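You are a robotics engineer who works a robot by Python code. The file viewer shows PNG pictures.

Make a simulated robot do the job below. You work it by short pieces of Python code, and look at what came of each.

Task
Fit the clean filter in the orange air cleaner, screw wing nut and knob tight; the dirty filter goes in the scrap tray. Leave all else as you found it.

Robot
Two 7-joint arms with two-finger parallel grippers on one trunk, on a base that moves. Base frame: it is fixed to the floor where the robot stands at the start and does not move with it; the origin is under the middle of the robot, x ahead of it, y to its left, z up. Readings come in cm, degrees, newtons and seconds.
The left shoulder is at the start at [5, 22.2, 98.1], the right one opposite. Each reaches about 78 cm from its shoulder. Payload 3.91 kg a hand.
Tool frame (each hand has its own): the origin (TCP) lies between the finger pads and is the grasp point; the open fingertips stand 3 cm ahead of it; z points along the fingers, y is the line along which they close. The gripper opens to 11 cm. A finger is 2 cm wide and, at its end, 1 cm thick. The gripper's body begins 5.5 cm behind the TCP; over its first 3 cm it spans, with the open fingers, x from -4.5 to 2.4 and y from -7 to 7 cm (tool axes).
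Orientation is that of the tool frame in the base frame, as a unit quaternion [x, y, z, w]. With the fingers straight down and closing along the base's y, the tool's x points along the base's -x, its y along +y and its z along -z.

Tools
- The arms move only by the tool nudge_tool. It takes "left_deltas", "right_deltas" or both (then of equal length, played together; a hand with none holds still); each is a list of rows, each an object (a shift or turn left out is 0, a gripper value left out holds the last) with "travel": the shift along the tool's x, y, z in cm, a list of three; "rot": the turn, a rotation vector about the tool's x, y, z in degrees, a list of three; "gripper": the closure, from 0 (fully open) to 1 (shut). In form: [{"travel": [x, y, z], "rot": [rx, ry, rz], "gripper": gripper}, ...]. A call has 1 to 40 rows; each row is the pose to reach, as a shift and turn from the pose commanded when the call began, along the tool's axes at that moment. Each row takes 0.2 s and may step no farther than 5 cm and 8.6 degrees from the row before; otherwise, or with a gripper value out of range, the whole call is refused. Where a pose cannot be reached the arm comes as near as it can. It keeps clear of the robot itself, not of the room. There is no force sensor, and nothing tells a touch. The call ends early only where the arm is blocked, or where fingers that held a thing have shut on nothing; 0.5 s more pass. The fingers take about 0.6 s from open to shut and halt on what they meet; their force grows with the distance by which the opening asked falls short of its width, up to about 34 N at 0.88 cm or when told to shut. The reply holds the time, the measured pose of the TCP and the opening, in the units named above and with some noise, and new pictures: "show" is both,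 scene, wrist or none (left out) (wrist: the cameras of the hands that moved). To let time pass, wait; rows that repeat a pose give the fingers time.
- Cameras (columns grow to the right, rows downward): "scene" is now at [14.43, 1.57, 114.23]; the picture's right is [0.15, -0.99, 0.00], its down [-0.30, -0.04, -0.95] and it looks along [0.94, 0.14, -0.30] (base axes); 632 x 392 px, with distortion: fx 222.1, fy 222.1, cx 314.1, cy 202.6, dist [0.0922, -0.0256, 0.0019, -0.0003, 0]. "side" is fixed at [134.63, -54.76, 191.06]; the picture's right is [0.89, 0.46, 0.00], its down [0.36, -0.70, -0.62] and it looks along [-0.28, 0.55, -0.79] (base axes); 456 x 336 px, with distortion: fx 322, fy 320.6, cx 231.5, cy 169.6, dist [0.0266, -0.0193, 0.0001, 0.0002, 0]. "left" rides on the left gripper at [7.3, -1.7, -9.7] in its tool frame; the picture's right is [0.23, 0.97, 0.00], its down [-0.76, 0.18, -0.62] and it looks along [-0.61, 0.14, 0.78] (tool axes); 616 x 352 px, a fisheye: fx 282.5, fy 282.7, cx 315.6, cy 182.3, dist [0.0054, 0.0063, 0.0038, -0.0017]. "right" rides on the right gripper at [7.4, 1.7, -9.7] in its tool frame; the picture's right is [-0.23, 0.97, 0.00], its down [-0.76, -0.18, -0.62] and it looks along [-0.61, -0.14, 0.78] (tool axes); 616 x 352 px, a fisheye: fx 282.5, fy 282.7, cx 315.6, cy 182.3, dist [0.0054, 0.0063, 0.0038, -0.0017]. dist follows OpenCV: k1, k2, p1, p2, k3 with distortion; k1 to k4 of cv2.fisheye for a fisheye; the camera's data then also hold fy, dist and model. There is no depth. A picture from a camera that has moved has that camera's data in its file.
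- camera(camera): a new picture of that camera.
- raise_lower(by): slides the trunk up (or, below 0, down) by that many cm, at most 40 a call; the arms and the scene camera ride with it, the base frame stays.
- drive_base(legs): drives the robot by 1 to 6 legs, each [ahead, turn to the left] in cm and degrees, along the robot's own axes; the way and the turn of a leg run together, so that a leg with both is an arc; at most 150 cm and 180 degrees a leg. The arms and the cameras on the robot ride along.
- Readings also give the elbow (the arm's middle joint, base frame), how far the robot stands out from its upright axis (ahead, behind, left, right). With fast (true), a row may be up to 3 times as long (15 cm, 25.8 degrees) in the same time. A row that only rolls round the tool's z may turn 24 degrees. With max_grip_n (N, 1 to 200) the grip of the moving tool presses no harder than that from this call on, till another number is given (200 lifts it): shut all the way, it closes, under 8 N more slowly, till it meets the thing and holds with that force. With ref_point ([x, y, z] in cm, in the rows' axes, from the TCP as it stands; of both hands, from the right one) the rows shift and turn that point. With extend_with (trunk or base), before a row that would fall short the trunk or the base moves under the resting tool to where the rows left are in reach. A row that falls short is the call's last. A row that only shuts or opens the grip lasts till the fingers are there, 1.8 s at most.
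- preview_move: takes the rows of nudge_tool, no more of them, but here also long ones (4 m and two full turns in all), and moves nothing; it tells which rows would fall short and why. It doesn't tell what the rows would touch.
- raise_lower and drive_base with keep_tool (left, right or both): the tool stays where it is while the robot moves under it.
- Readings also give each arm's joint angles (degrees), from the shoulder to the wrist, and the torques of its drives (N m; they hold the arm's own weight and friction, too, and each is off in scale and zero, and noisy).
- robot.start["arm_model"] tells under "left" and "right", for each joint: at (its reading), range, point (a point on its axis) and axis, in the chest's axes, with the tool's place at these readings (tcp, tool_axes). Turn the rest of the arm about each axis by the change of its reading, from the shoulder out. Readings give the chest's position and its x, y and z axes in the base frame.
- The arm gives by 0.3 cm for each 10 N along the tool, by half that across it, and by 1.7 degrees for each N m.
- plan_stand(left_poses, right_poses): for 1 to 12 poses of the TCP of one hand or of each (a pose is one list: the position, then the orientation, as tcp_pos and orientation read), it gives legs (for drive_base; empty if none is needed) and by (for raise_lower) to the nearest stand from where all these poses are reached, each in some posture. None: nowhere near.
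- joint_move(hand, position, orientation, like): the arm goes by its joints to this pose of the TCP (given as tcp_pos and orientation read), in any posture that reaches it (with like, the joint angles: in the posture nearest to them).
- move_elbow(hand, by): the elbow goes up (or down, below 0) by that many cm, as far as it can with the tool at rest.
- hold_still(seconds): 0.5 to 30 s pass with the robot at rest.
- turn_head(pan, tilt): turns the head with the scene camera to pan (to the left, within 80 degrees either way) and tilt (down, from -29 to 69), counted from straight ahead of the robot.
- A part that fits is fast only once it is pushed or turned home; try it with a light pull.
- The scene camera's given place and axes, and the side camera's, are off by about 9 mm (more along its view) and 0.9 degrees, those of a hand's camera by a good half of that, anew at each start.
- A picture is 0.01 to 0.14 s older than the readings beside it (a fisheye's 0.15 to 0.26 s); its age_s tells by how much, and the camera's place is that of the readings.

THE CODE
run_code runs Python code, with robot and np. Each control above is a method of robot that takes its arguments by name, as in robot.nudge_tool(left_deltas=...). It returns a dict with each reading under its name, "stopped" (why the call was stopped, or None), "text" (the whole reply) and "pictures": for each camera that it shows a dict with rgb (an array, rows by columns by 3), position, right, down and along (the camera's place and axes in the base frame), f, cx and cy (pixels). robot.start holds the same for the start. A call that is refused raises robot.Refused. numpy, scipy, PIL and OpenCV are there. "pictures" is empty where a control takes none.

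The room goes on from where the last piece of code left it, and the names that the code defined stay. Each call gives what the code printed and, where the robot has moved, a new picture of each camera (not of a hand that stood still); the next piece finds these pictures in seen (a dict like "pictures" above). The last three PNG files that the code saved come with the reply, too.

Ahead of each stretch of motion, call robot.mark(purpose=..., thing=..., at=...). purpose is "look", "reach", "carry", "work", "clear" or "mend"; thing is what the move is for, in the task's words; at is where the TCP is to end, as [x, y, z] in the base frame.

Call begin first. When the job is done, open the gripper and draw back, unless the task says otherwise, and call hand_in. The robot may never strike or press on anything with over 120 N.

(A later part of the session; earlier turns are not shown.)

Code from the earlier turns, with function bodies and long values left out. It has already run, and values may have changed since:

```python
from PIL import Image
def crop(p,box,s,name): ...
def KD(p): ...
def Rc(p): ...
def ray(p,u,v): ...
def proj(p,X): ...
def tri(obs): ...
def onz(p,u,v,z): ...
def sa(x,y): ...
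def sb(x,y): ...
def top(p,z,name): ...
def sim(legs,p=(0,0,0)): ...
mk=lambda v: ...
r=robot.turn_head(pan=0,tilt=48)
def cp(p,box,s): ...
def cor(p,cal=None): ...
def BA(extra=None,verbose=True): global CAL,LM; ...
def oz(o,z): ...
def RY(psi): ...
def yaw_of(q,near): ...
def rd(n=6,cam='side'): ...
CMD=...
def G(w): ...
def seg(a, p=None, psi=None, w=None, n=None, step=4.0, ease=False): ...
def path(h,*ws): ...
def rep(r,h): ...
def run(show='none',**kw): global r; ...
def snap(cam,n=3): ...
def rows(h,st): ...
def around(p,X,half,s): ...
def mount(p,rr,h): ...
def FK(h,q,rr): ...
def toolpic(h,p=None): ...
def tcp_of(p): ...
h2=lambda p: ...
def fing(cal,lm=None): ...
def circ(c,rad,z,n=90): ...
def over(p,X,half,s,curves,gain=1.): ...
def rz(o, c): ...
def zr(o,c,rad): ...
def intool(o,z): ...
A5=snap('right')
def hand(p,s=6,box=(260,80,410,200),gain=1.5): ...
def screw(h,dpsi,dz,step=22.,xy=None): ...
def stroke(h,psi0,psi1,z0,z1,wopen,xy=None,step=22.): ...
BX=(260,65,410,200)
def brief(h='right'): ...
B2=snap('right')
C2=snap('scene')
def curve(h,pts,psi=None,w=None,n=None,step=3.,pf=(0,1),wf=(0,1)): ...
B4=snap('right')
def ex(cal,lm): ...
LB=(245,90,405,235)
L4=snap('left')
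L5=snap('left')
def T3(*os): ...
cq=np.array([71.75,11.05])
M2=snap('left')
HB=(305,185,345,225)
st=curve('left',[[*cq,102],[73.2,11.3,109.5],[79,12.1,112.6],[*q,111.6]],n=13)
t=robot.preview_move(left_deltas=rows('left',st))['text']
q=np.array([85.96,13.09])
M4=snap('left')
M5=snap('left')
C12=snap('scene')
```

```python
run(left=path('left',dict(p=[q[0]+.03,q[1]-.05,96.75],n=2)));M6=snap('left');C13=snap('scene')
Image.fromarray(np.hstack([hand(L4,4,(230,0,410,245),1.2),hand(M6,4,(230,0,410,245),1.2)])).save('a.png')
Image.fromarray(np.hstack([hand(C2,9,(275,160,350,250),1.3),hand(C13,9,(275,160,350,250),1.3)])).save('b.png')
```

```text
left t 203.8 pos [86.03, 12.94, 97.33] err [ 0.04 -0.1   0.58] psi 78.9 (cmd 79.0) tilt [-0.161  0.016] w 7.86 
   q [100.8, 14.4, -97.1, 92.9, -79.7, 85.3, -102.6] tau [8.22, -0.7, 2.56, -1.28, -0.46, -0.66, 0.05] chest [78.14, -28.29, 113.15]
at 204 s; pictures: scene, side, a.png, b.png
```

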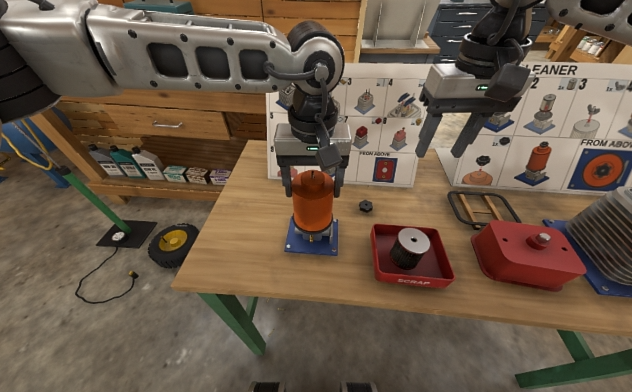

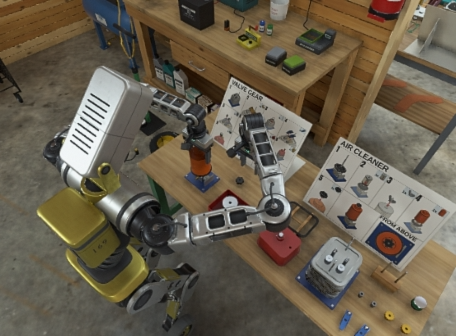

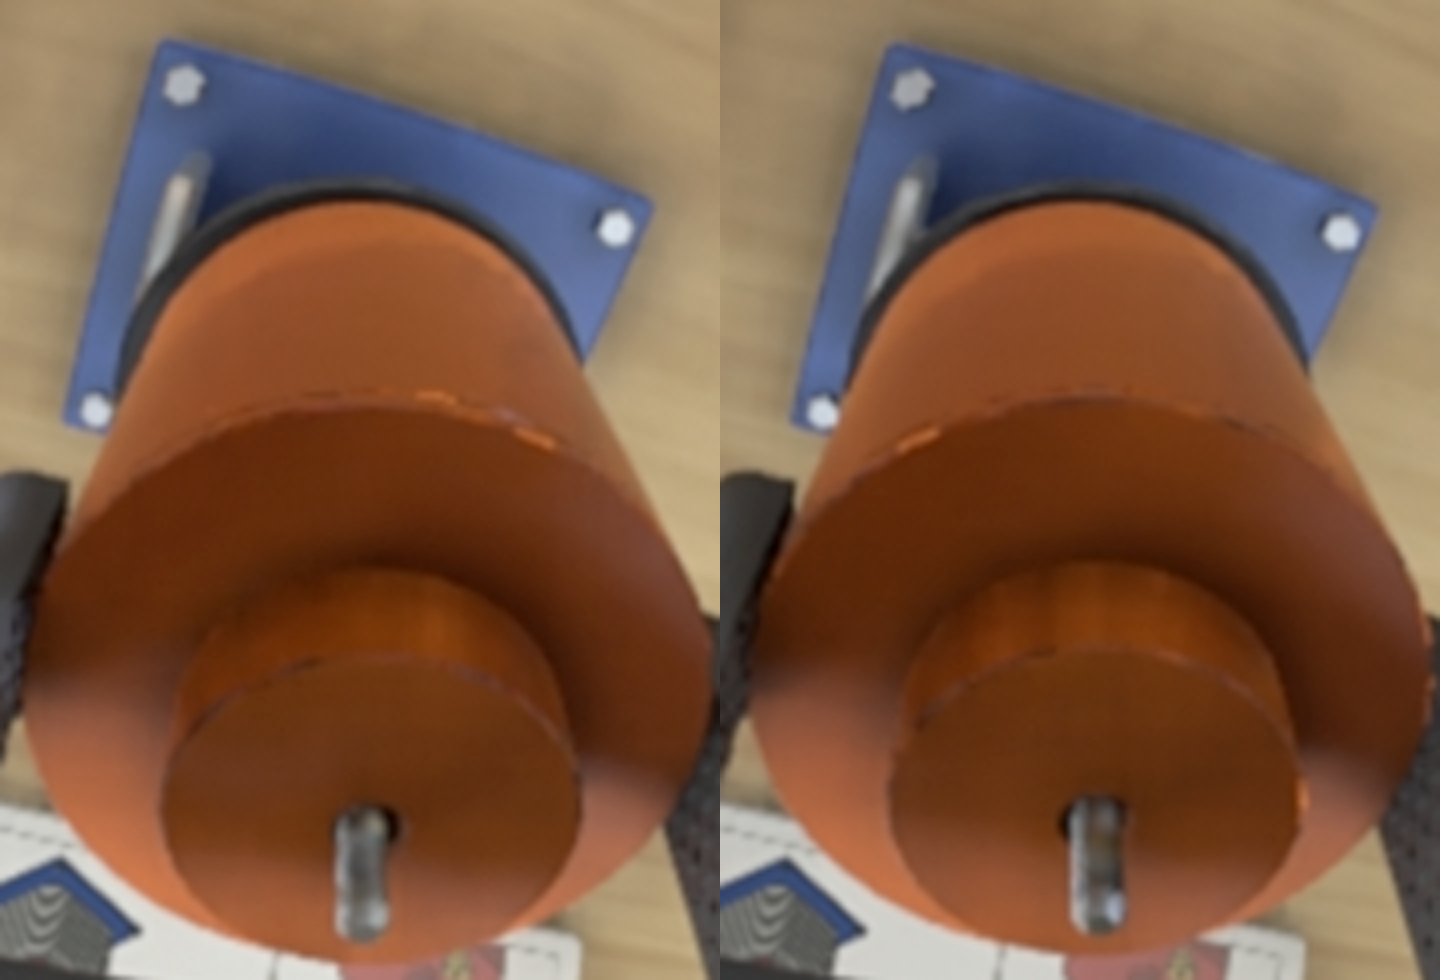

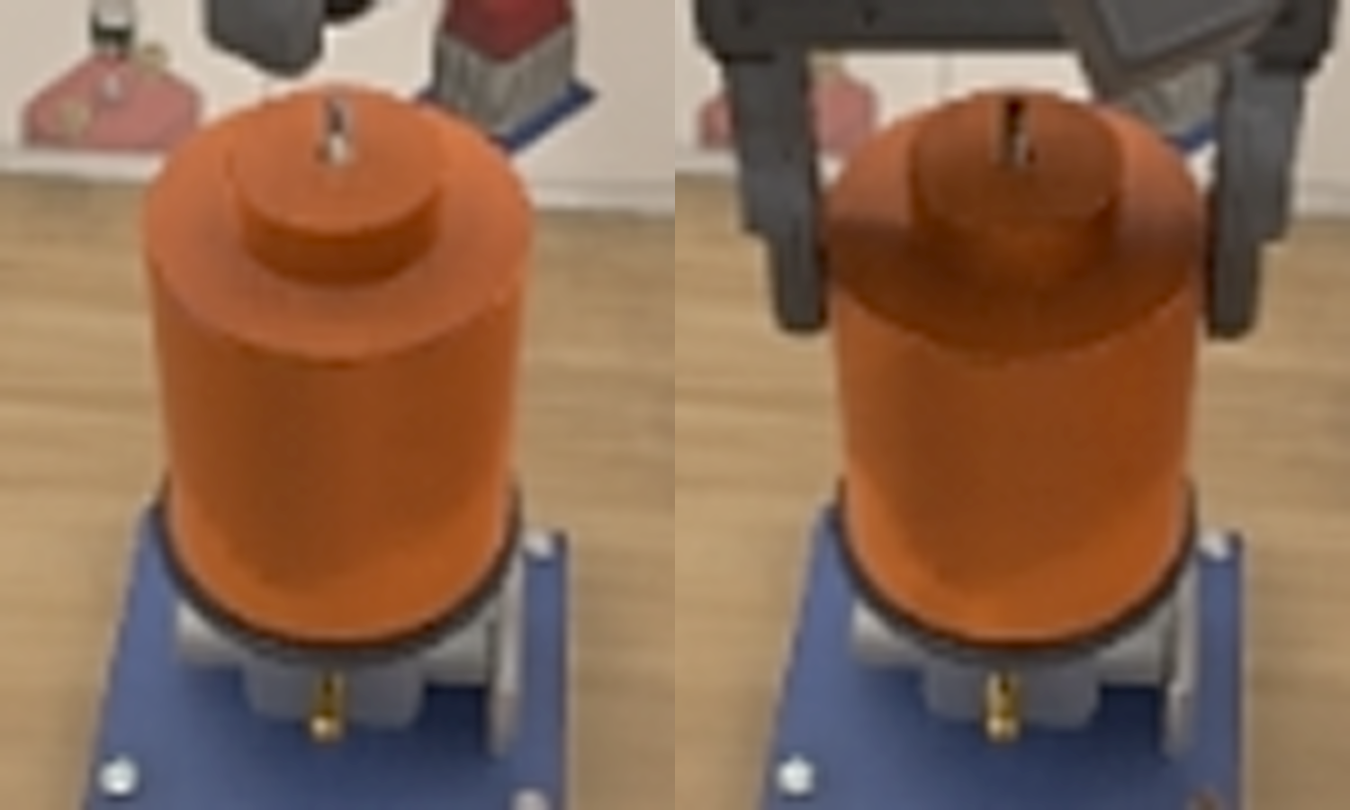

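```python
robot.mark(purpose='clear',thing='orange air cleaner cover',at=[63.5,10,106])
run(left=path('left',dict(w=10.2),dict(p=[*q,104.6],n=4)))
robot.mark(purpose='reach',thing='knob',at=[101.05,18.6,83.35])
kq=np.array([101.0,18.58])
sl=curve('left',[[80,12.2,106.3],[63.5,10,106]],n=9)
sr=path('right',dict(n=3))+curve('right',[[102.5,17.2,94],[*kq,88],[*kq,83.4]],n=11)
t=robot.preview_move(right_deltas=rows('right',sr),left_deltas=rows('left',sl+[sl[-1]]*(len(sr)-len(sl))))['text'];print(t)
if 'short' not in t:
    run(left=sl,right=sr);N1=snap('right');L14=snap('left')
    Image.fromarray(np.hstack([hand(B4,5,BX,1.8),hand(N1,5,BX,1.8)])).save('a.png')
```

```text
left t 205.5 pos [85.98, 12.97, 104.64] err [ 0.02 -0.12  0.04] psi 78.7 (cmd 79.0) tilt [-0.161  0.016] w 10.21 
   q [107.1, 14.1, -91.5, 90.0, -73.5, 92.8, -103.9] tau [12.93, 0.18, 5.53, -1.54, 0.08, -0.01, 0.07] chest [78.08, -28.14, 113.1]
every row is in reach
left t 208.7 pos [63.8, 9.78, 106.07] err [ 0.3  -0.22  0.07] psi 78.9 (cmd 79.0) tilt [-0.234  0.104] w 10.21 
   q [111.9, 58.1, -90.2, 122.2, -70.3, 99.4, -114.3] tau [8.53, -2.39, 4.88, -1.96, -0.02, -0.06, 0.08] chest [78.02, -28.14, 113.23]
right t 208.7 pos [101.09, 18.56, 83.21] err [ 0.09 -0.02 -0.19] psi 78.1 (cmd 77.8) tilt [0.017 0.161] w 4.95 
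   q [81.7, 28.2, -98.4, 79.7, -95.3, 76.7, -126.5] tau [9.16, 1.18, 4.61, 0.23, -0.08, -0.06, 0.15] chest [78.02, -28.14, 113.23]
at 209 s; pictures: scene, right, left, side, a.png
```

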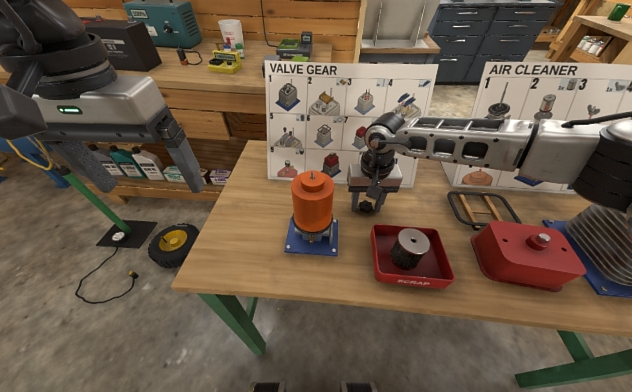

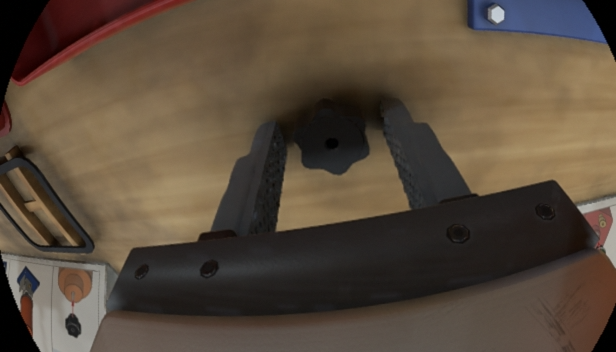

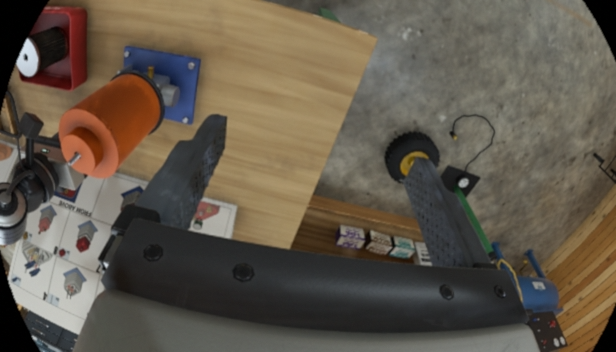

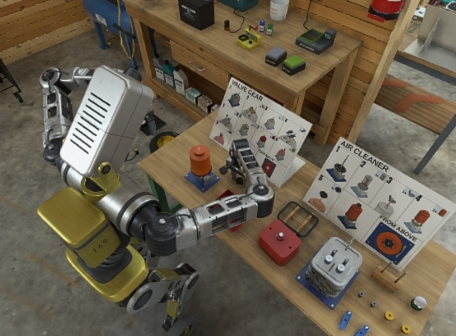

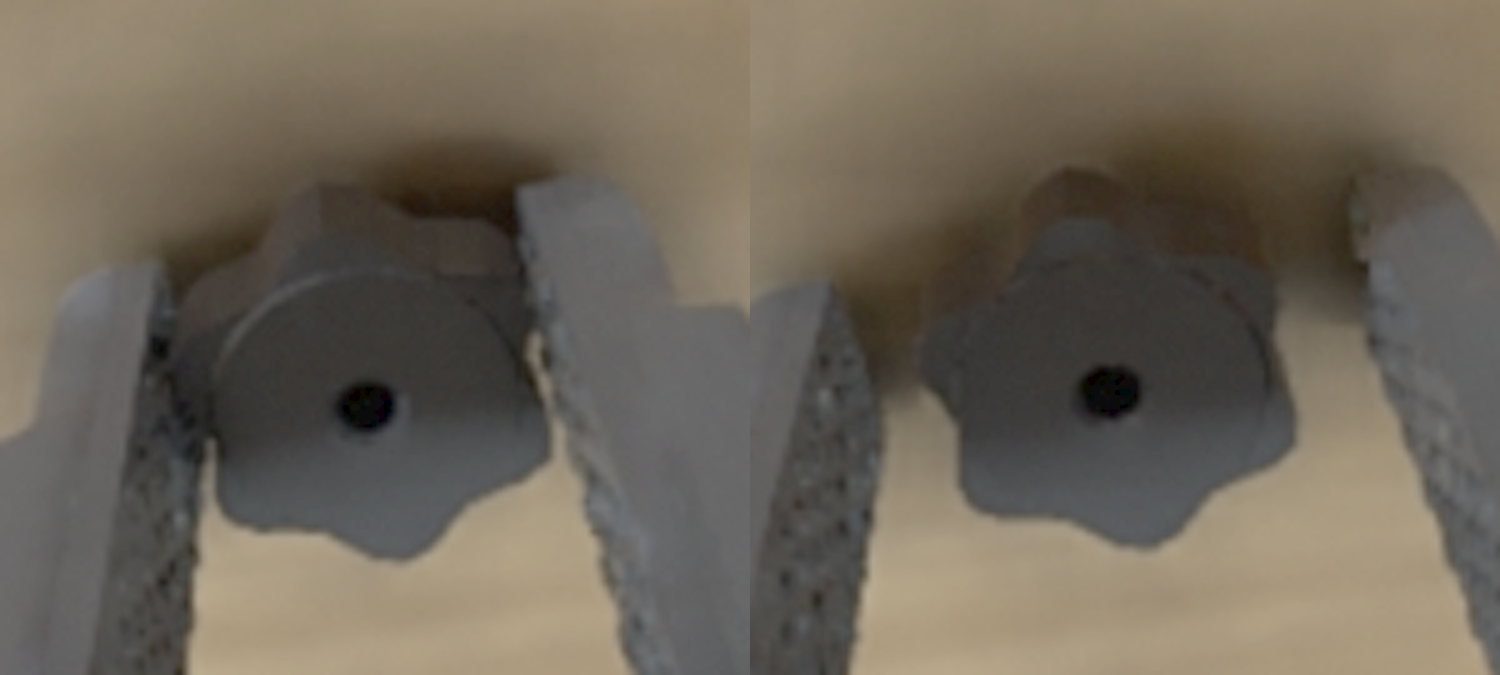

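```python
run(right=path('right',dict(w=0)));N2=snap('right');zk=r['right_tcp_pos'][2]
assert abs(r['right_grip_width']-3.39)<.12
robot.mark(purpose='carry',thing='knob',at=[86.03,13.15,102.0])
NX=np.array([85.98,13.12])
st=curve('right',[[*kq,92],[99.5,18,101],[93,15.6,105.8],[87,13.5,105.6],[*NX,103.7]],psi=134,n=14)
t=robot.preview_move(right_deltas=rows('right',st))['text'];print(t)
if 'short' not in t:
    run(right=st);N3=snap('right');L15=snap('left')
    BX2=(260,30,410,200)
    Image.fromarray(np.hstack([hand(B2,5,BX2,1.6),hand(N3,5,BX2,1.6)])).save('a.png');crop(L15,(0,110,120,220),8,'b.png');print(tcp_of(N3)[0])
```

```text
right t 209.6 pos [101.09, 18.56, 83.19] err [ 0.09 -0.02 -0.21] psi 78.1 (cmd 77.8) tilt [0.017 0.161] w 3.4 
   q [81.7, 28.2, -98.4, 79.7, -95.4, 76.7, -126.4] tau [9.45, 1.04, 4.69, 0.09, -0.04, -0.04, 0.11] chest [78.02, -28.14, 113.23]
every row is in reach
right t 212.8 pos [85.99, 13.08, 103.61] err [ 0.01 -0.04 -0.09] psi 133.7 (cmd 134.0) tilt [ 0.211 -0.09 ] w 3.4 
   q [101.3, 13.3, -86.1, 89.5, -79.0, 96.7, -157.7] tau [8.95, 0.95, 4.98, -0.96, -0.01, -0.02, 0.12] chest [78.02, -28.18, 113.08]
[ 85.987  13.287 103.59 ]
at 213 s; pictures: scene, right, side, a.png, b.png
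```

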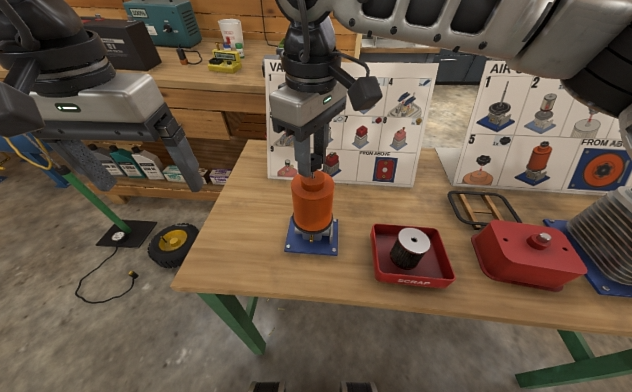

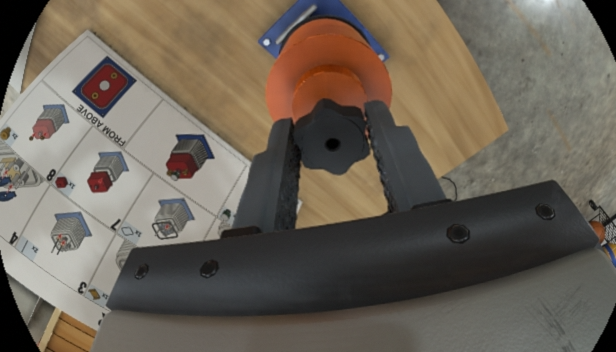

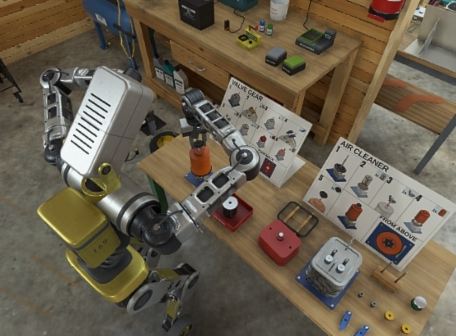

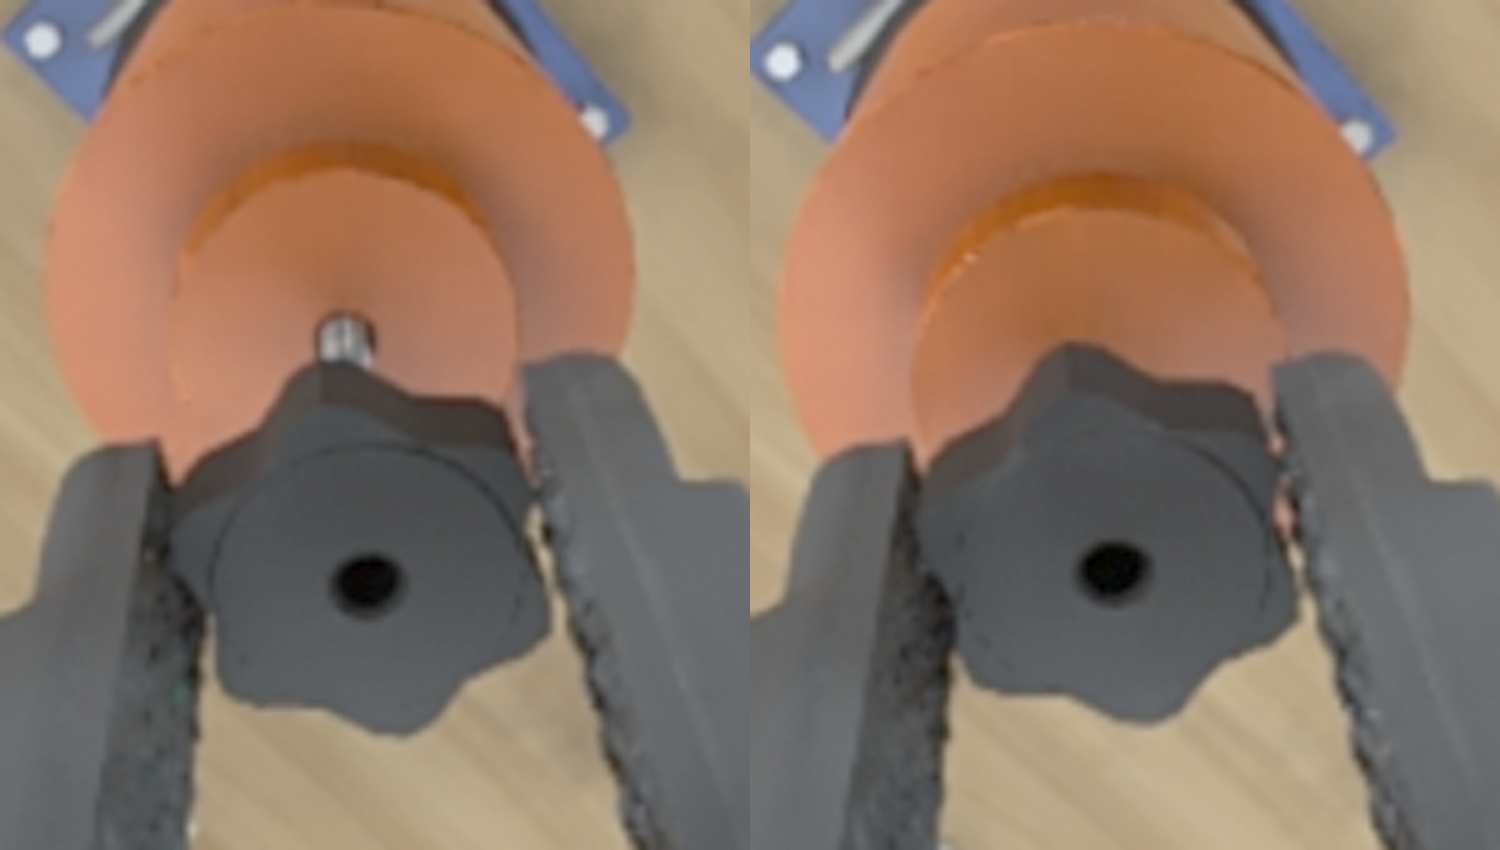

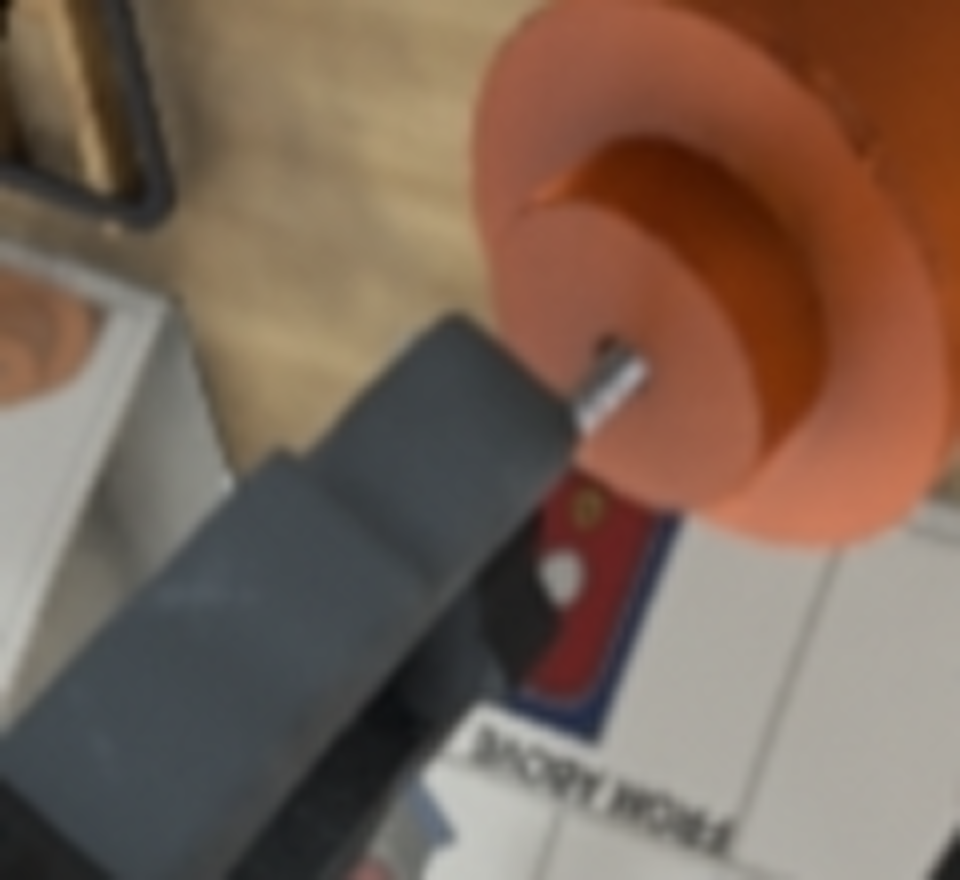

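```python
NX=np.array([86.0,13.15])
run(right=path('right',dict(p=[*NX,102.6],n=3)))
tq=lambda:r['right_joint torques'][0]+r['right_joint torques'][2]
print(tq())
if brief()[2]<.2 and tq()>11.8:
    run(right=path('right',dict(p=[*NX,101.95],n=2)));print(tq())
N4=snap('right');Image.fromarray(np.hstack([hand(N3,5,BX2,1.6),hand(N4,5,BX2,1.6)])).save('a.png')
```

```text
right t 213.7 pos [86.03, 13.18, 102.58] err [ 0.03  0.03 -0.02] psi 133.7 (cmd 134.0) tilt [ 0.06 -0.15] w 3.4 
   q [100.2, 13.8, -86.8, 90.3, -80.0, 95.6, -157.6] tau [8.45, 2.24, 4.46, -0.7, -0.22, 0.22, 0.13] chest [78.0, -28.18, 113.08]
12.91
right t 214.4 pos [85.9, 13.16, 102.05] err [-0.1   0.01  0.1 ] psi 133.7 (cmd 134.0) tilt [-0.045 -0.105] w 3.4 
   q [99.7, 13.8, -87.1, 90.4, -80.5, 95.0, -157.6] tau [7.96, 2.32, 3.56, -1.13, -0.54, 0.46, 0.07] chest [78.01, -28.2, 113.04]
11.52
at 214 s; pictures: scene, right, side, a.png
```

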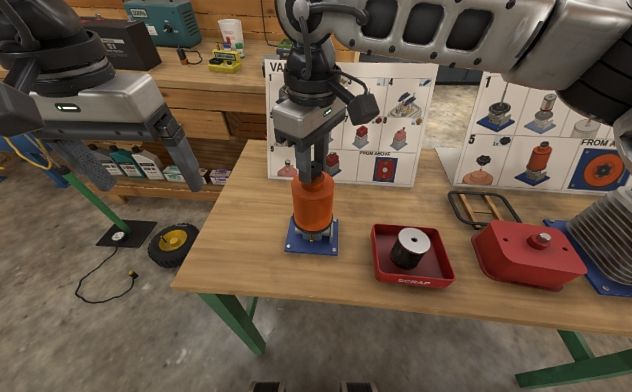

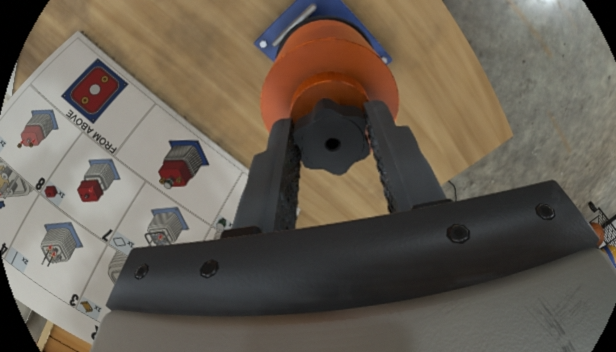

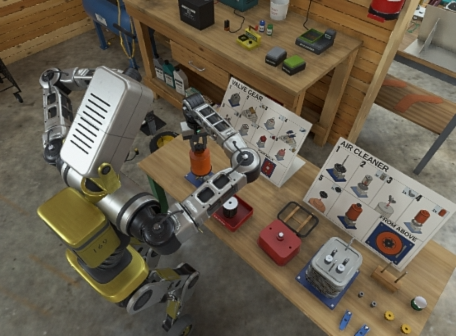

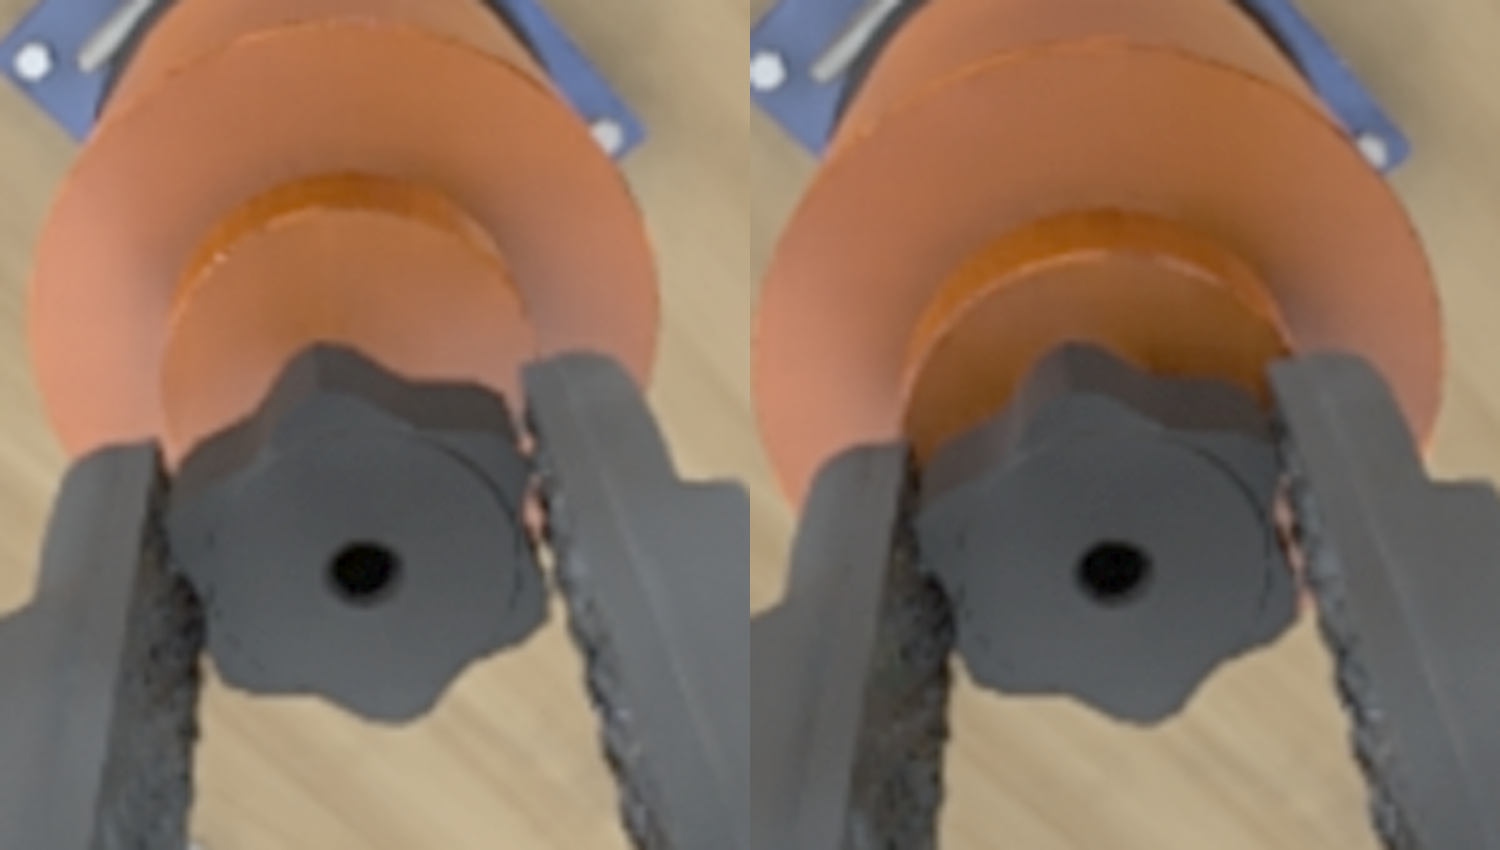

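```python
robot.mark(purpose='work',thing='knob',at=[86.03,13.15,101.85])
RX=np.array([85.98,13.16])
run(right=screw('right',-300,-.15,xy=RX,step=18));KI=300;NP=[snap('right',1)]
for i in range(3):
    if r['stopped'] or r['right_joint torques'][6]>.26: break
    z0=101.9+.08*(1350-KI)/360;d=300 if i<2 else 240
    s1,s2=stroke('right',134,134-d,z0,z0-.12,4.7,xy=RX)
    run(right=s1)
    if r['stopped'] or abs(r['right_grip_width']-3.39)>.12: break
    run(right=s2);KI+=d;NP.append(snap('right',2));print('>>',KI)
Image.fromarray(np.hstack([hand(NP[0],5,BX,1.6),hand(NP[-1],5,BX,1.6)])).save('a.png')
```

```text
right t 218.3 pos [86.07, 13.15, 101.95] err [ 0.09 -0.01  0.15] psi -165.9 (cmd -166.0) tilt [-0.114 -0.014] w 3.4 
   q [120.2, 10.2, -112.8, 90.5, -59.3, 75.1, 135.0] tau [7.11, 2.36, 2.21, -1.93, -0.55, 0.18, 0.15] chest [78.03, -28.2, 113.08]
right t 222.2 pos [86.12, 13.12, 101.98] err [ 0.14  -0.04  -0.153] psi 133.7 (cmd 134.0) tilt [-0.045 -0.105] w 3.4 
   q [100.4, 13.9, -87.9, 90.6, -79.7, 94.4, -157.7] tau [8.77, 1.28, 4.78, -0.68, 0.01, -0.04, 0.17] chest [78.11, -28.11, 113.06]
right t 225.4 pos [86.07, 13.12, 101.84] err [ 0.09  -0.04  -0.173] psi -166.1 (cmd -166.0) tilt [ 0.255 -0.2  ] w 3.4 
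   q [120.2, 10.1, -112.9, 90.3, -59.1, 75.3, 135.0] tau [7.68, 1.56, 3.65, -1.63, -0.05, -0.11, 0.14] chest [78.09, -28.15, 113.07]
>> 600
right t 229.6 pos [85.95, 13.15, 102.05] err [-0.03  -0.01  -0.017] psi 134.2 (cmd 134.0) tilt [0.089 0.211] w 3.4 
   q [99.9, 13.8, -87.4, 90.6, -80.4, 94.8, -157.8] tau [8.68, 1.16, 4.86, -0.7, -0.05, -0.01, 0.06] chest [78.09, -28.13, 113.06]
right t 233.0 pos [86.04, 13.18, 101.95] err [0.06  0.02  0.003] psi -166.2 (cmd -166.0) tilt [-0.127  0.1  ] w 3.4 
   q [120.0, 10.4, -112.5, 90.6, -59.6, 75.2, 135.3] tau [7.8, 3.01, 3.12, -2.36, -0.47, 0.1, 0.16] chest [78.06, -28.16, 113.07]
>> 900
right t 237.1 pos [86.04, 13.06, 101.86] err [ 0.06 -0.1  -0.14] psi 134.1 (cmd 134.0) tilt [-0.195 -0.166] w 3.4 
   q [99.6, 13.9, -87.3, 90.6, -80.4, 94.8, -158.0] tau [9.02, 1.84, 4.71, -1.07, -0.55, 0.12, 0.09] chest [78.07, -28.15, 113.04]
right t 239.8 pos [86.02, 13.08, 101.81] err [ 0.04 -0.08 -0.07] psi -106.3 (cmd -106.0) tilt [0.023 0.16 ] w 3.4 
   q [113.9, 12.3, -104.9, 90.8, -66.7, 81.0, 78.5] tau [8.93, 2.5, 3.75, -1.77, -0.26, 0.29, 0.15] chest [78.06, -28.12, 113.03]
>> 1140
at 240 s; pictures: scene, right, side, a.png
```

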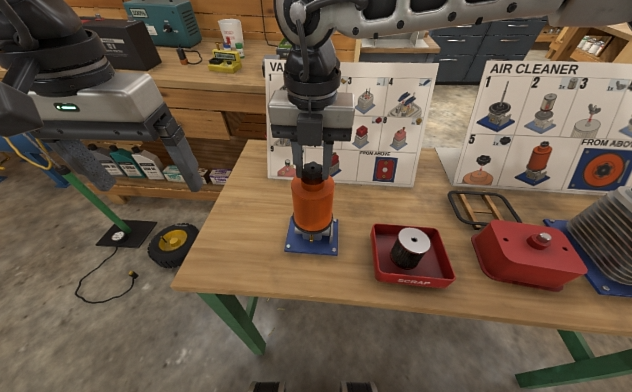

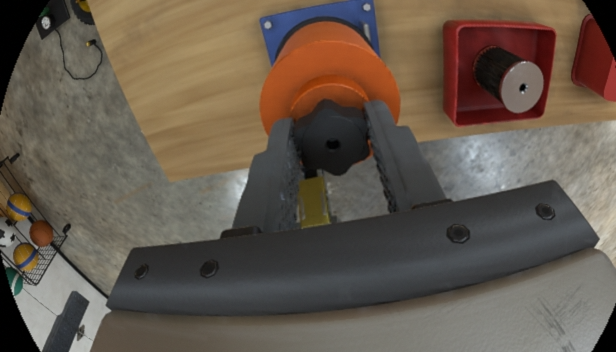

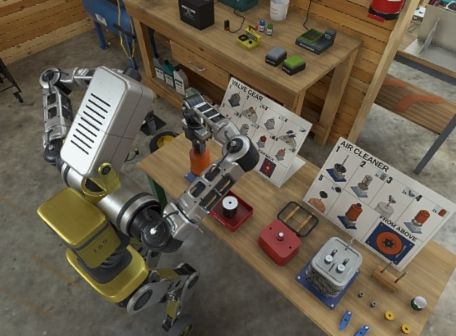

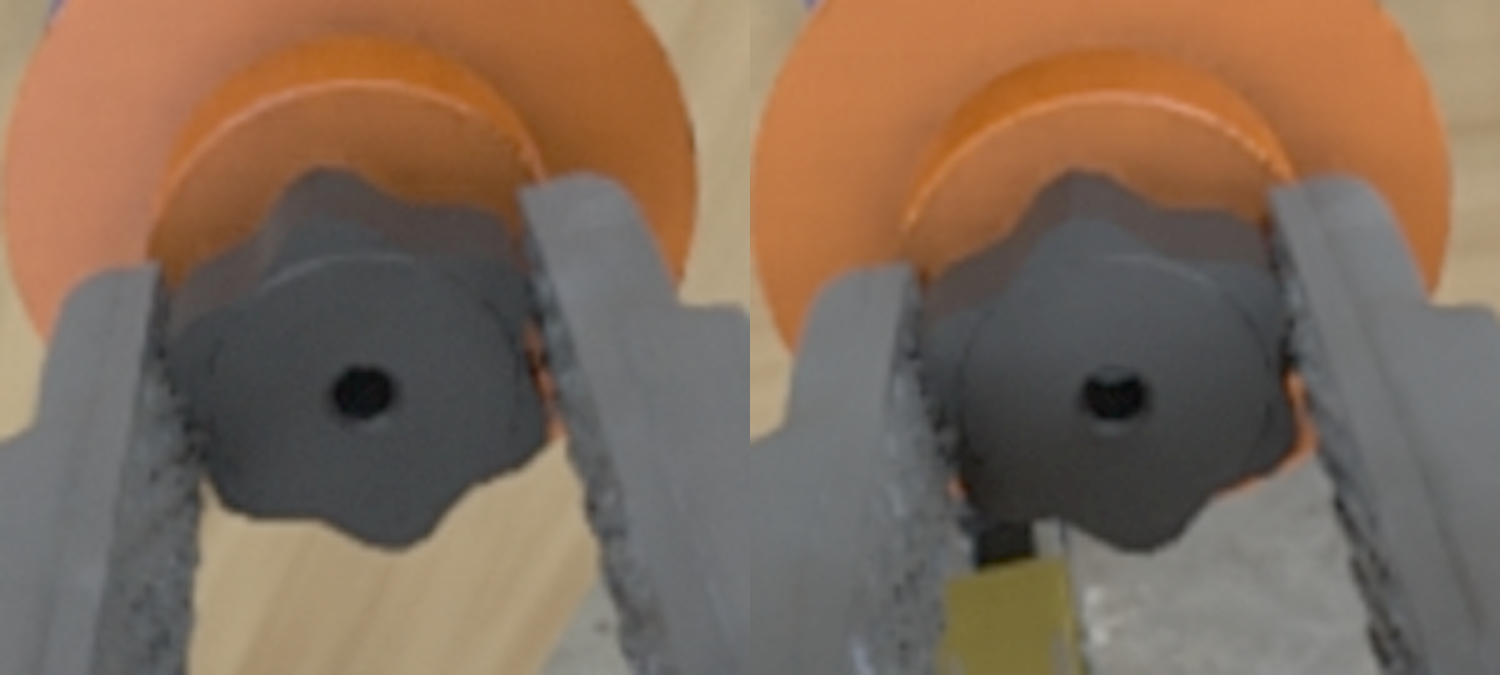

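```python
for i in range(12):
    if CMD['right']['psi']<-165:
        s1,_=stroke('right',134,-166,101.93,101.9,4.7,xy=RX);run(right=s1)
        if r['stopped'] or abs(r['right_grip_width']-3.39)>.12: break
    run(right=screw('right',-30,-.007,step=15));KI+=30;print('>>',KI)
    if r['stopped'] or r['right_joint torques'][6]>.24: break
N5=snap('right');Image.fromarray(np.hstack([hand(A5,5,BX,1.6),hand(N5,5,BX,1.6)])).save('a.png')
```

```text
right t 240.6 pos [86.09, 13.15, 101.77] err [ 0.11  -0.01  -0.103] psi -136.3 (cmd -136.0) tilt [0.213 0.085] w 3.4 
   q [116.3, 11.5, -107.9, 90.6, -64.0, 78.8, 107.5] tau [8.8, 2.76, 3.67, -2.15, -0.43, 0.14, 0.15] chest [78.07, -28.15, 113.03]
>> 1170
right t 241.3 pos [86.09, 13.14, 101.76] err [ 0.11  -0.02  -0.106] psi -166.2 (cmd -166.0) tilt [ 0.127 -0.1  ] w 3.4 
   q [119.4, 10.4, -112.1, 90.6, -60.3, 75.7, 135.7] tau [8.75, 2.9, 3.43, -2.61, -0.4, 0.16, 0.15] chest [78.05, -28.15, 113.11]
>> 1200
right t 245.5 pos [86.07, 13.14, 101.75] err [ 0.09 -0.02 -0.18] psi 134.2 (cmd 134.0) tilt [0.195 0.167] w 3.4 
   q [99.3, 13.7, -87.1, 90.7, -81.1, 95.1, -157.7] tau [8.86, 1.18, 4.8, -0.5, -0.33, -0.02, 0.14] chest [78.09, -28.13, 113.1]
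right t 246.4 pos [86.07, 13.15, 101.75] err [ 0.09  -0.01  -0.173] psi 103.8 (cmd 104.0) tilt [0.232 0.11 ] w 3.4 
   q [100.1, 13.7, -88.1, 90.7, -80.2, 94.3, -127.4] tau [8.91, 1.53, 4.3, -0.7, -0.01, 0.31, 0.13] chest [78.06, -28.11, 113.1]
>> 1230
right t 247.2 pos [86.07, 13.15, 101.74] err [ 0.09  -0.01  -0.176] psi 74.0 (cmd 74.0) tilt [ 0.207 -0.274] w 3.4 
   q [101.6, 13.6, -90.0, 90.4, -78.7, 92.9, -98.1] tau [9.1, 1.98, 4.71, -1.09, -0.48, -0.22, 0.13] chest [78.09, -28.16, 113.11]
>> 1260
right t 248.0 pos [86.08, 13.15, 101.73] err [ 0.1   -0.01  -0.179] psi 43.9 (cmd 44.0) tilt [ 0.235 -0.276] w 3.4 
   q [102.6, 13.6, -91.3, 90.3, -77.6, 91.9, -68.3] tau [9.16, 2.11, 4.78, -1.36, -0.52, -0.17, 0.16] chest [78.09, -28.16, 113.11]
>> 1290
right t 248.9 pos [86.09, 13.15, 101.73] err [ 0.11  -0.01  -0.172] psi 14.0 (cmd 14.0) tilt [ 0.042 -0.341] w 3.4 
   q [104.4, 13.6, -93.4, 90.3, -75.8, 90.1, -38.8] tau [8.94, 2.19, 4.84, -1.65, -0.61, -0.23, 0.15] chest [78.09, -28.16, 113.06]
>> 1320
right t 249.7 pos [86.09, 13.14, 101.72] err [ 0.11  -0.02  -0.175] psi -16.1 (cmd -16.0) tilt [ 0.097 -0.13 ] w 3.4 
   q [106.6, 13.7, -96.1, 90.5, -73.6, 87.9, -9.3] tau [9.6, 2.42, 4.33, -1.6, -0.67, 0.06, 0.14] chest [78.06, -28.14, 113.02]
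>> 1350
right t 250.5 pos [85.95, 13.27, 101.7] err [-0.03   0.11  -0.188] psi -46.2 (cmd -46.0) tilt [-0.045 -0.105] w 3.4 
   q [108.2, 13.5, -98.0, 90.6, -72.1, 86.2, 20.3] tau [9.77, 2.57, 5.12, -1.91, -0.72, -0.17, 0.17] chest [78.1, -28.13, 113.02]
>> 1380
right t 251.3 pos [85.95, 13.26, 101.7] err [-0.03   0.1   -0.181] psi -76.0 (cmd -76.0) tilt [-0.161 -0.02 ] w 3.4 
   q [110.5, 13.2, -101.1, 90.8, -69.9, 83.7, 49.4] tau [8.99, 2.84, 4.3, -1.13, -0.33, 0.3, 0.18] chest [78.09, -28.15, 113.25]
>> 1410
right t 252.2 pos [85.94, 13.26, 101.69] err [-0.04   0.1   -0.184] psi -105.8 (cmd -106.0) tilt [-0.23   0.114] w 3.4 
   q [112.6, 12.7, -103.7, 90.9, -67.8, 81.7, 78.6] tau [9.08, 3.78, 3.85, -1.92, -0.57, 0.19, 0.25] chest [78.07, -28.17, 113.25]
>> 1440
at 252 s; pictures: scene, side, a.png
```

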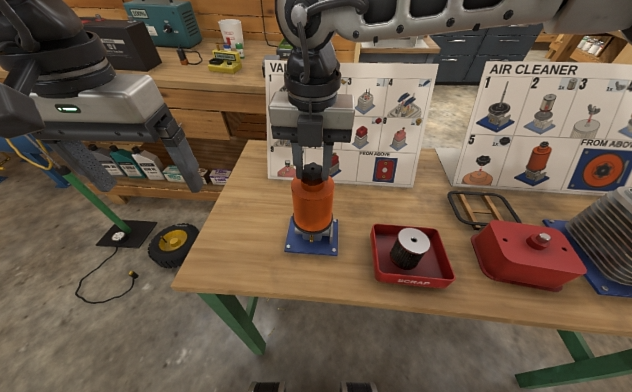

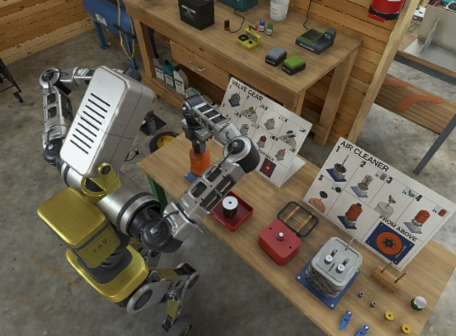

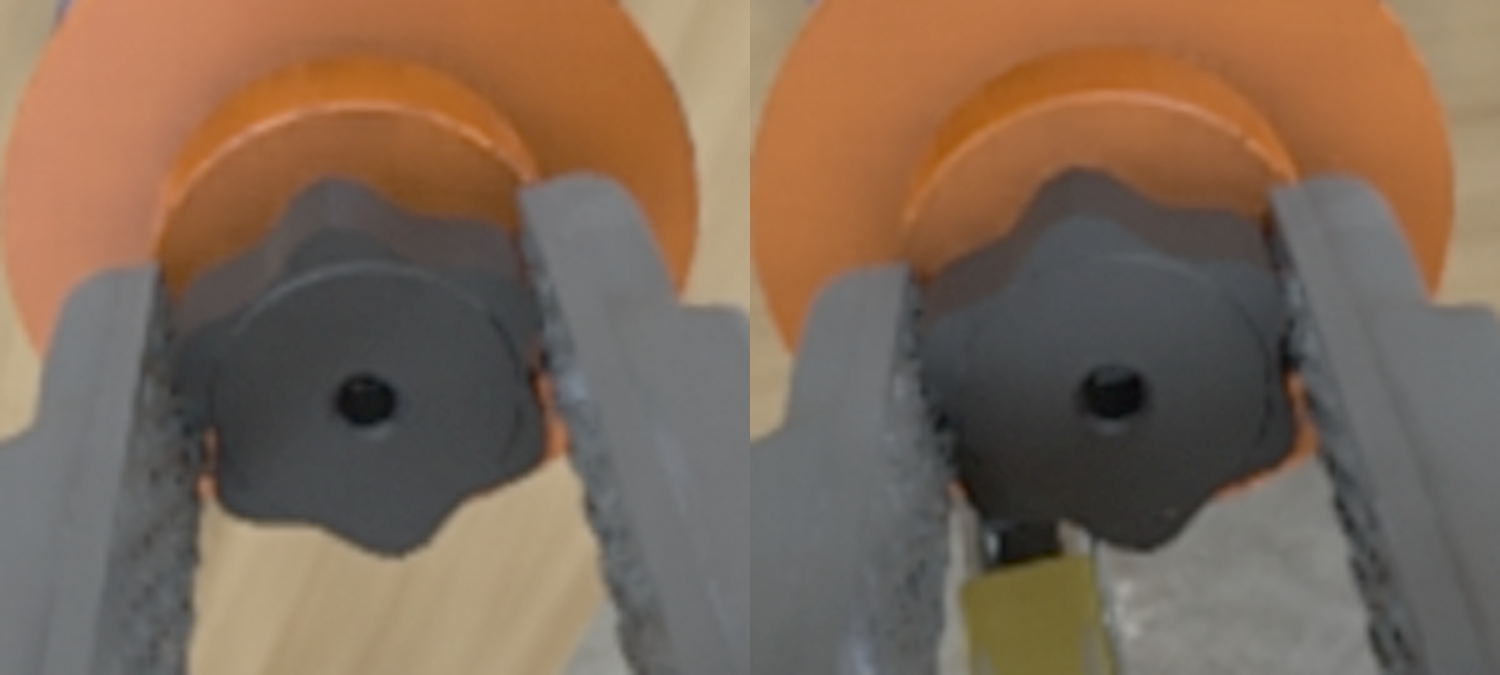

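```python
for d in (14,10,8,8,8,8):
    run(right=screw('right',-d,-.003,step=7));KI+=d;print('>>',KI)
    if r['stopped'] or r['right_joint torques'][6]>.72 or r['right_grip_width']>3.55: break
N6=snap('right');Image.fromarray(np.hstack([hand(N5,5,BX,1.6),hand(N6,5,BX,1.6)])).save('a.png')
```

```text
right t 252.9 pos [85.94, 13.26, 101.69] err [-0.04   0.1   -0.181] psi -119.7 (cmd -120.0) tilt [-0.214  0.141] w 3.4 
   q [114.3, 12.2, -105.8, 90.8, -66.0, 80.1, 91.7] tau [8.63, 3.62, 3.81, -2.02, -0.5, 0.25, 0.26] chest [78.09, -28.19, 113.23]
>> 1454
right t 253.6 pos [85.94, 13.26, 101.69] err [-0.04   0.1   -0.178] psi -129.6 (cmd -130.0) tilt [-0.201  0.159] w 3.4 
   q [115.1, 12.0, -106.8, 90.8, -65.2, 79.3, 101.2] tau [8.6, 2.63, 4.1, -2.89, -0.34, 0.05, 0.26] chest [78.1, -28.18, 113.23]
>> 1464
right t 254.2 pos [85.94, 13.26, 101.69] err [-0.04   0.1   -0.175] psi -137.4 (cmd -138.0) tilt [-0.107 -0.042] w 3.4 
   q [115.8, 11.7, -107.6, 90.7, -64.4, 78.8, 108.6] tau [9.14, 3.04, 3.9, -2.31, -0.45, -0.09, 0.41] chest [78.1, -28.19, 113.23]
>> 1472
right t 255.0 pos [85.94, 13.27, 101.69] err [-0.04   0.11  -0.172] psi -145.1 (cmd -146.0) tilt [-0.219 -0.069] w 3.4 
   q [116.4, 11.5, -108.4, 90.6, -63.5, 78.2, 116.1] tau [8.72, 2.52, 3.77, -2.69, -0.31, 0.03, 0.48] chest [78.11, -28.18, 113.23]
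>> 1480
right t 255.7 pos [85.96, 13.28, 101.68] err [-0.02   0.12  -0.179] psi -152.8 (cmd -154.0) tilt [-0.196 -0.165] w 3.4 
   q [117.0, 11.4, -109.3, 90.6, -62.7, 77.5, 123.4] tau [8.72, 2.73, 3.86, -2.89, -0.46, -0.16, 0.58] chest [78.1, -28.18, 113.23]
>> 1488
right t 256.4 pos [85.98, 13.29, 101.68] err [ 0.     0.13  -0.176] psi -160.8 (cmd -162.0) tilt [-0.094 -0.132] w 3.38 
   q [117.7, 11.0, -110.2, 90.4, -61.9, 77.0, 130.7] tau [8.99, 2.95, 3.89, -2.96, -0.35, -0.21, 0.68] chest [78.11, -28.19, 113.23]
>> 1496
at 256 s; pictures: scene, right, side, a.png
```

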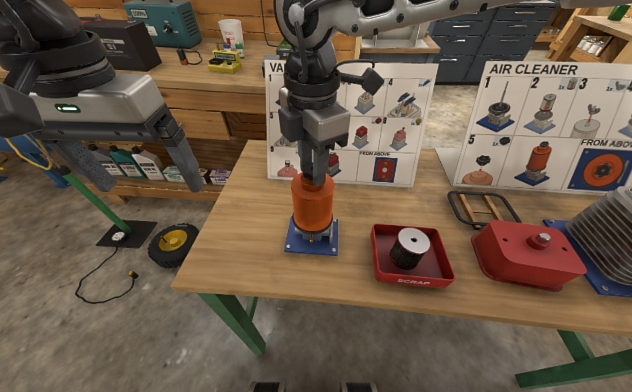

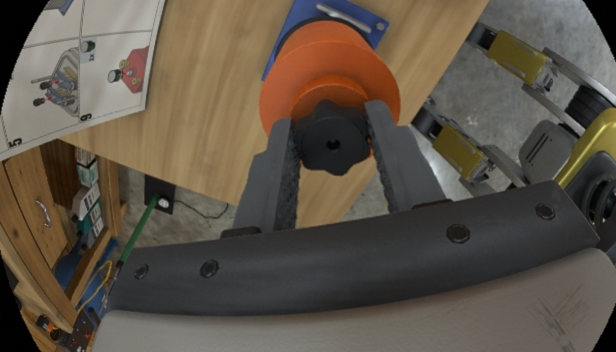

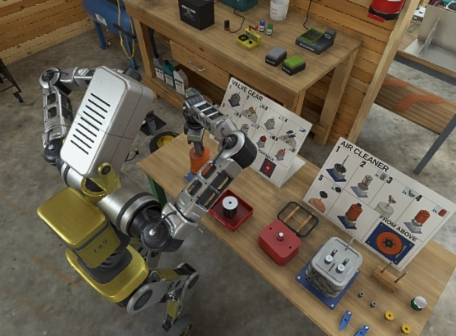

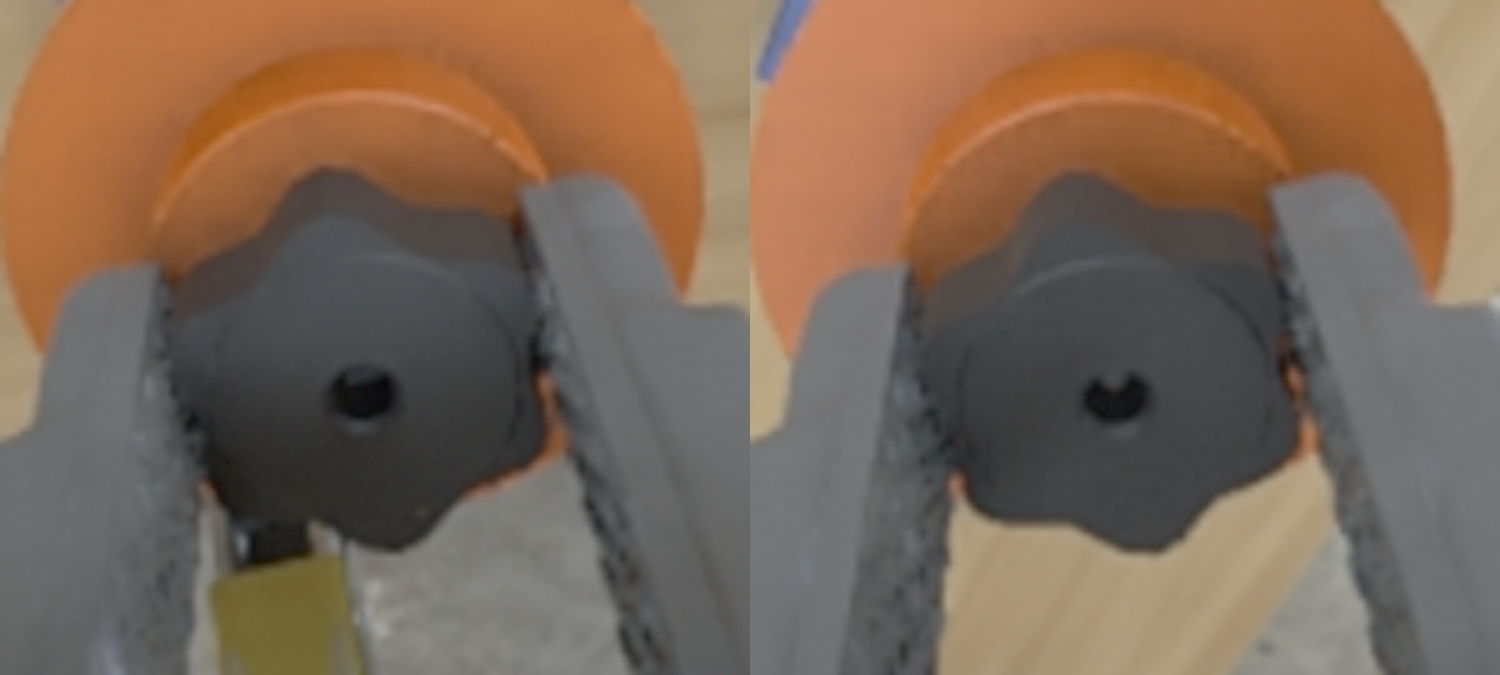

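```python
run(right=screw('right',-10,-.002,step=5));N7=snap('right')
```

```text
right t 257.3 pos [86.13, 13.32, 101.64] err [ 0.15   0.16  -0.214] psi -170.8 (cmd -172.0) tilt [ 0.009 -0.114] w 3.41 
   q [118.8, 10.6, -111.4, 90.6, -60.9, 76.1, 140.6] tau [8.66, 1.97, 4.14, -2.62, 0.14, -0.32, 0.76] chest [78.14, -28.17, 113.23]
at 257 s; pictures: scene, right, side
```

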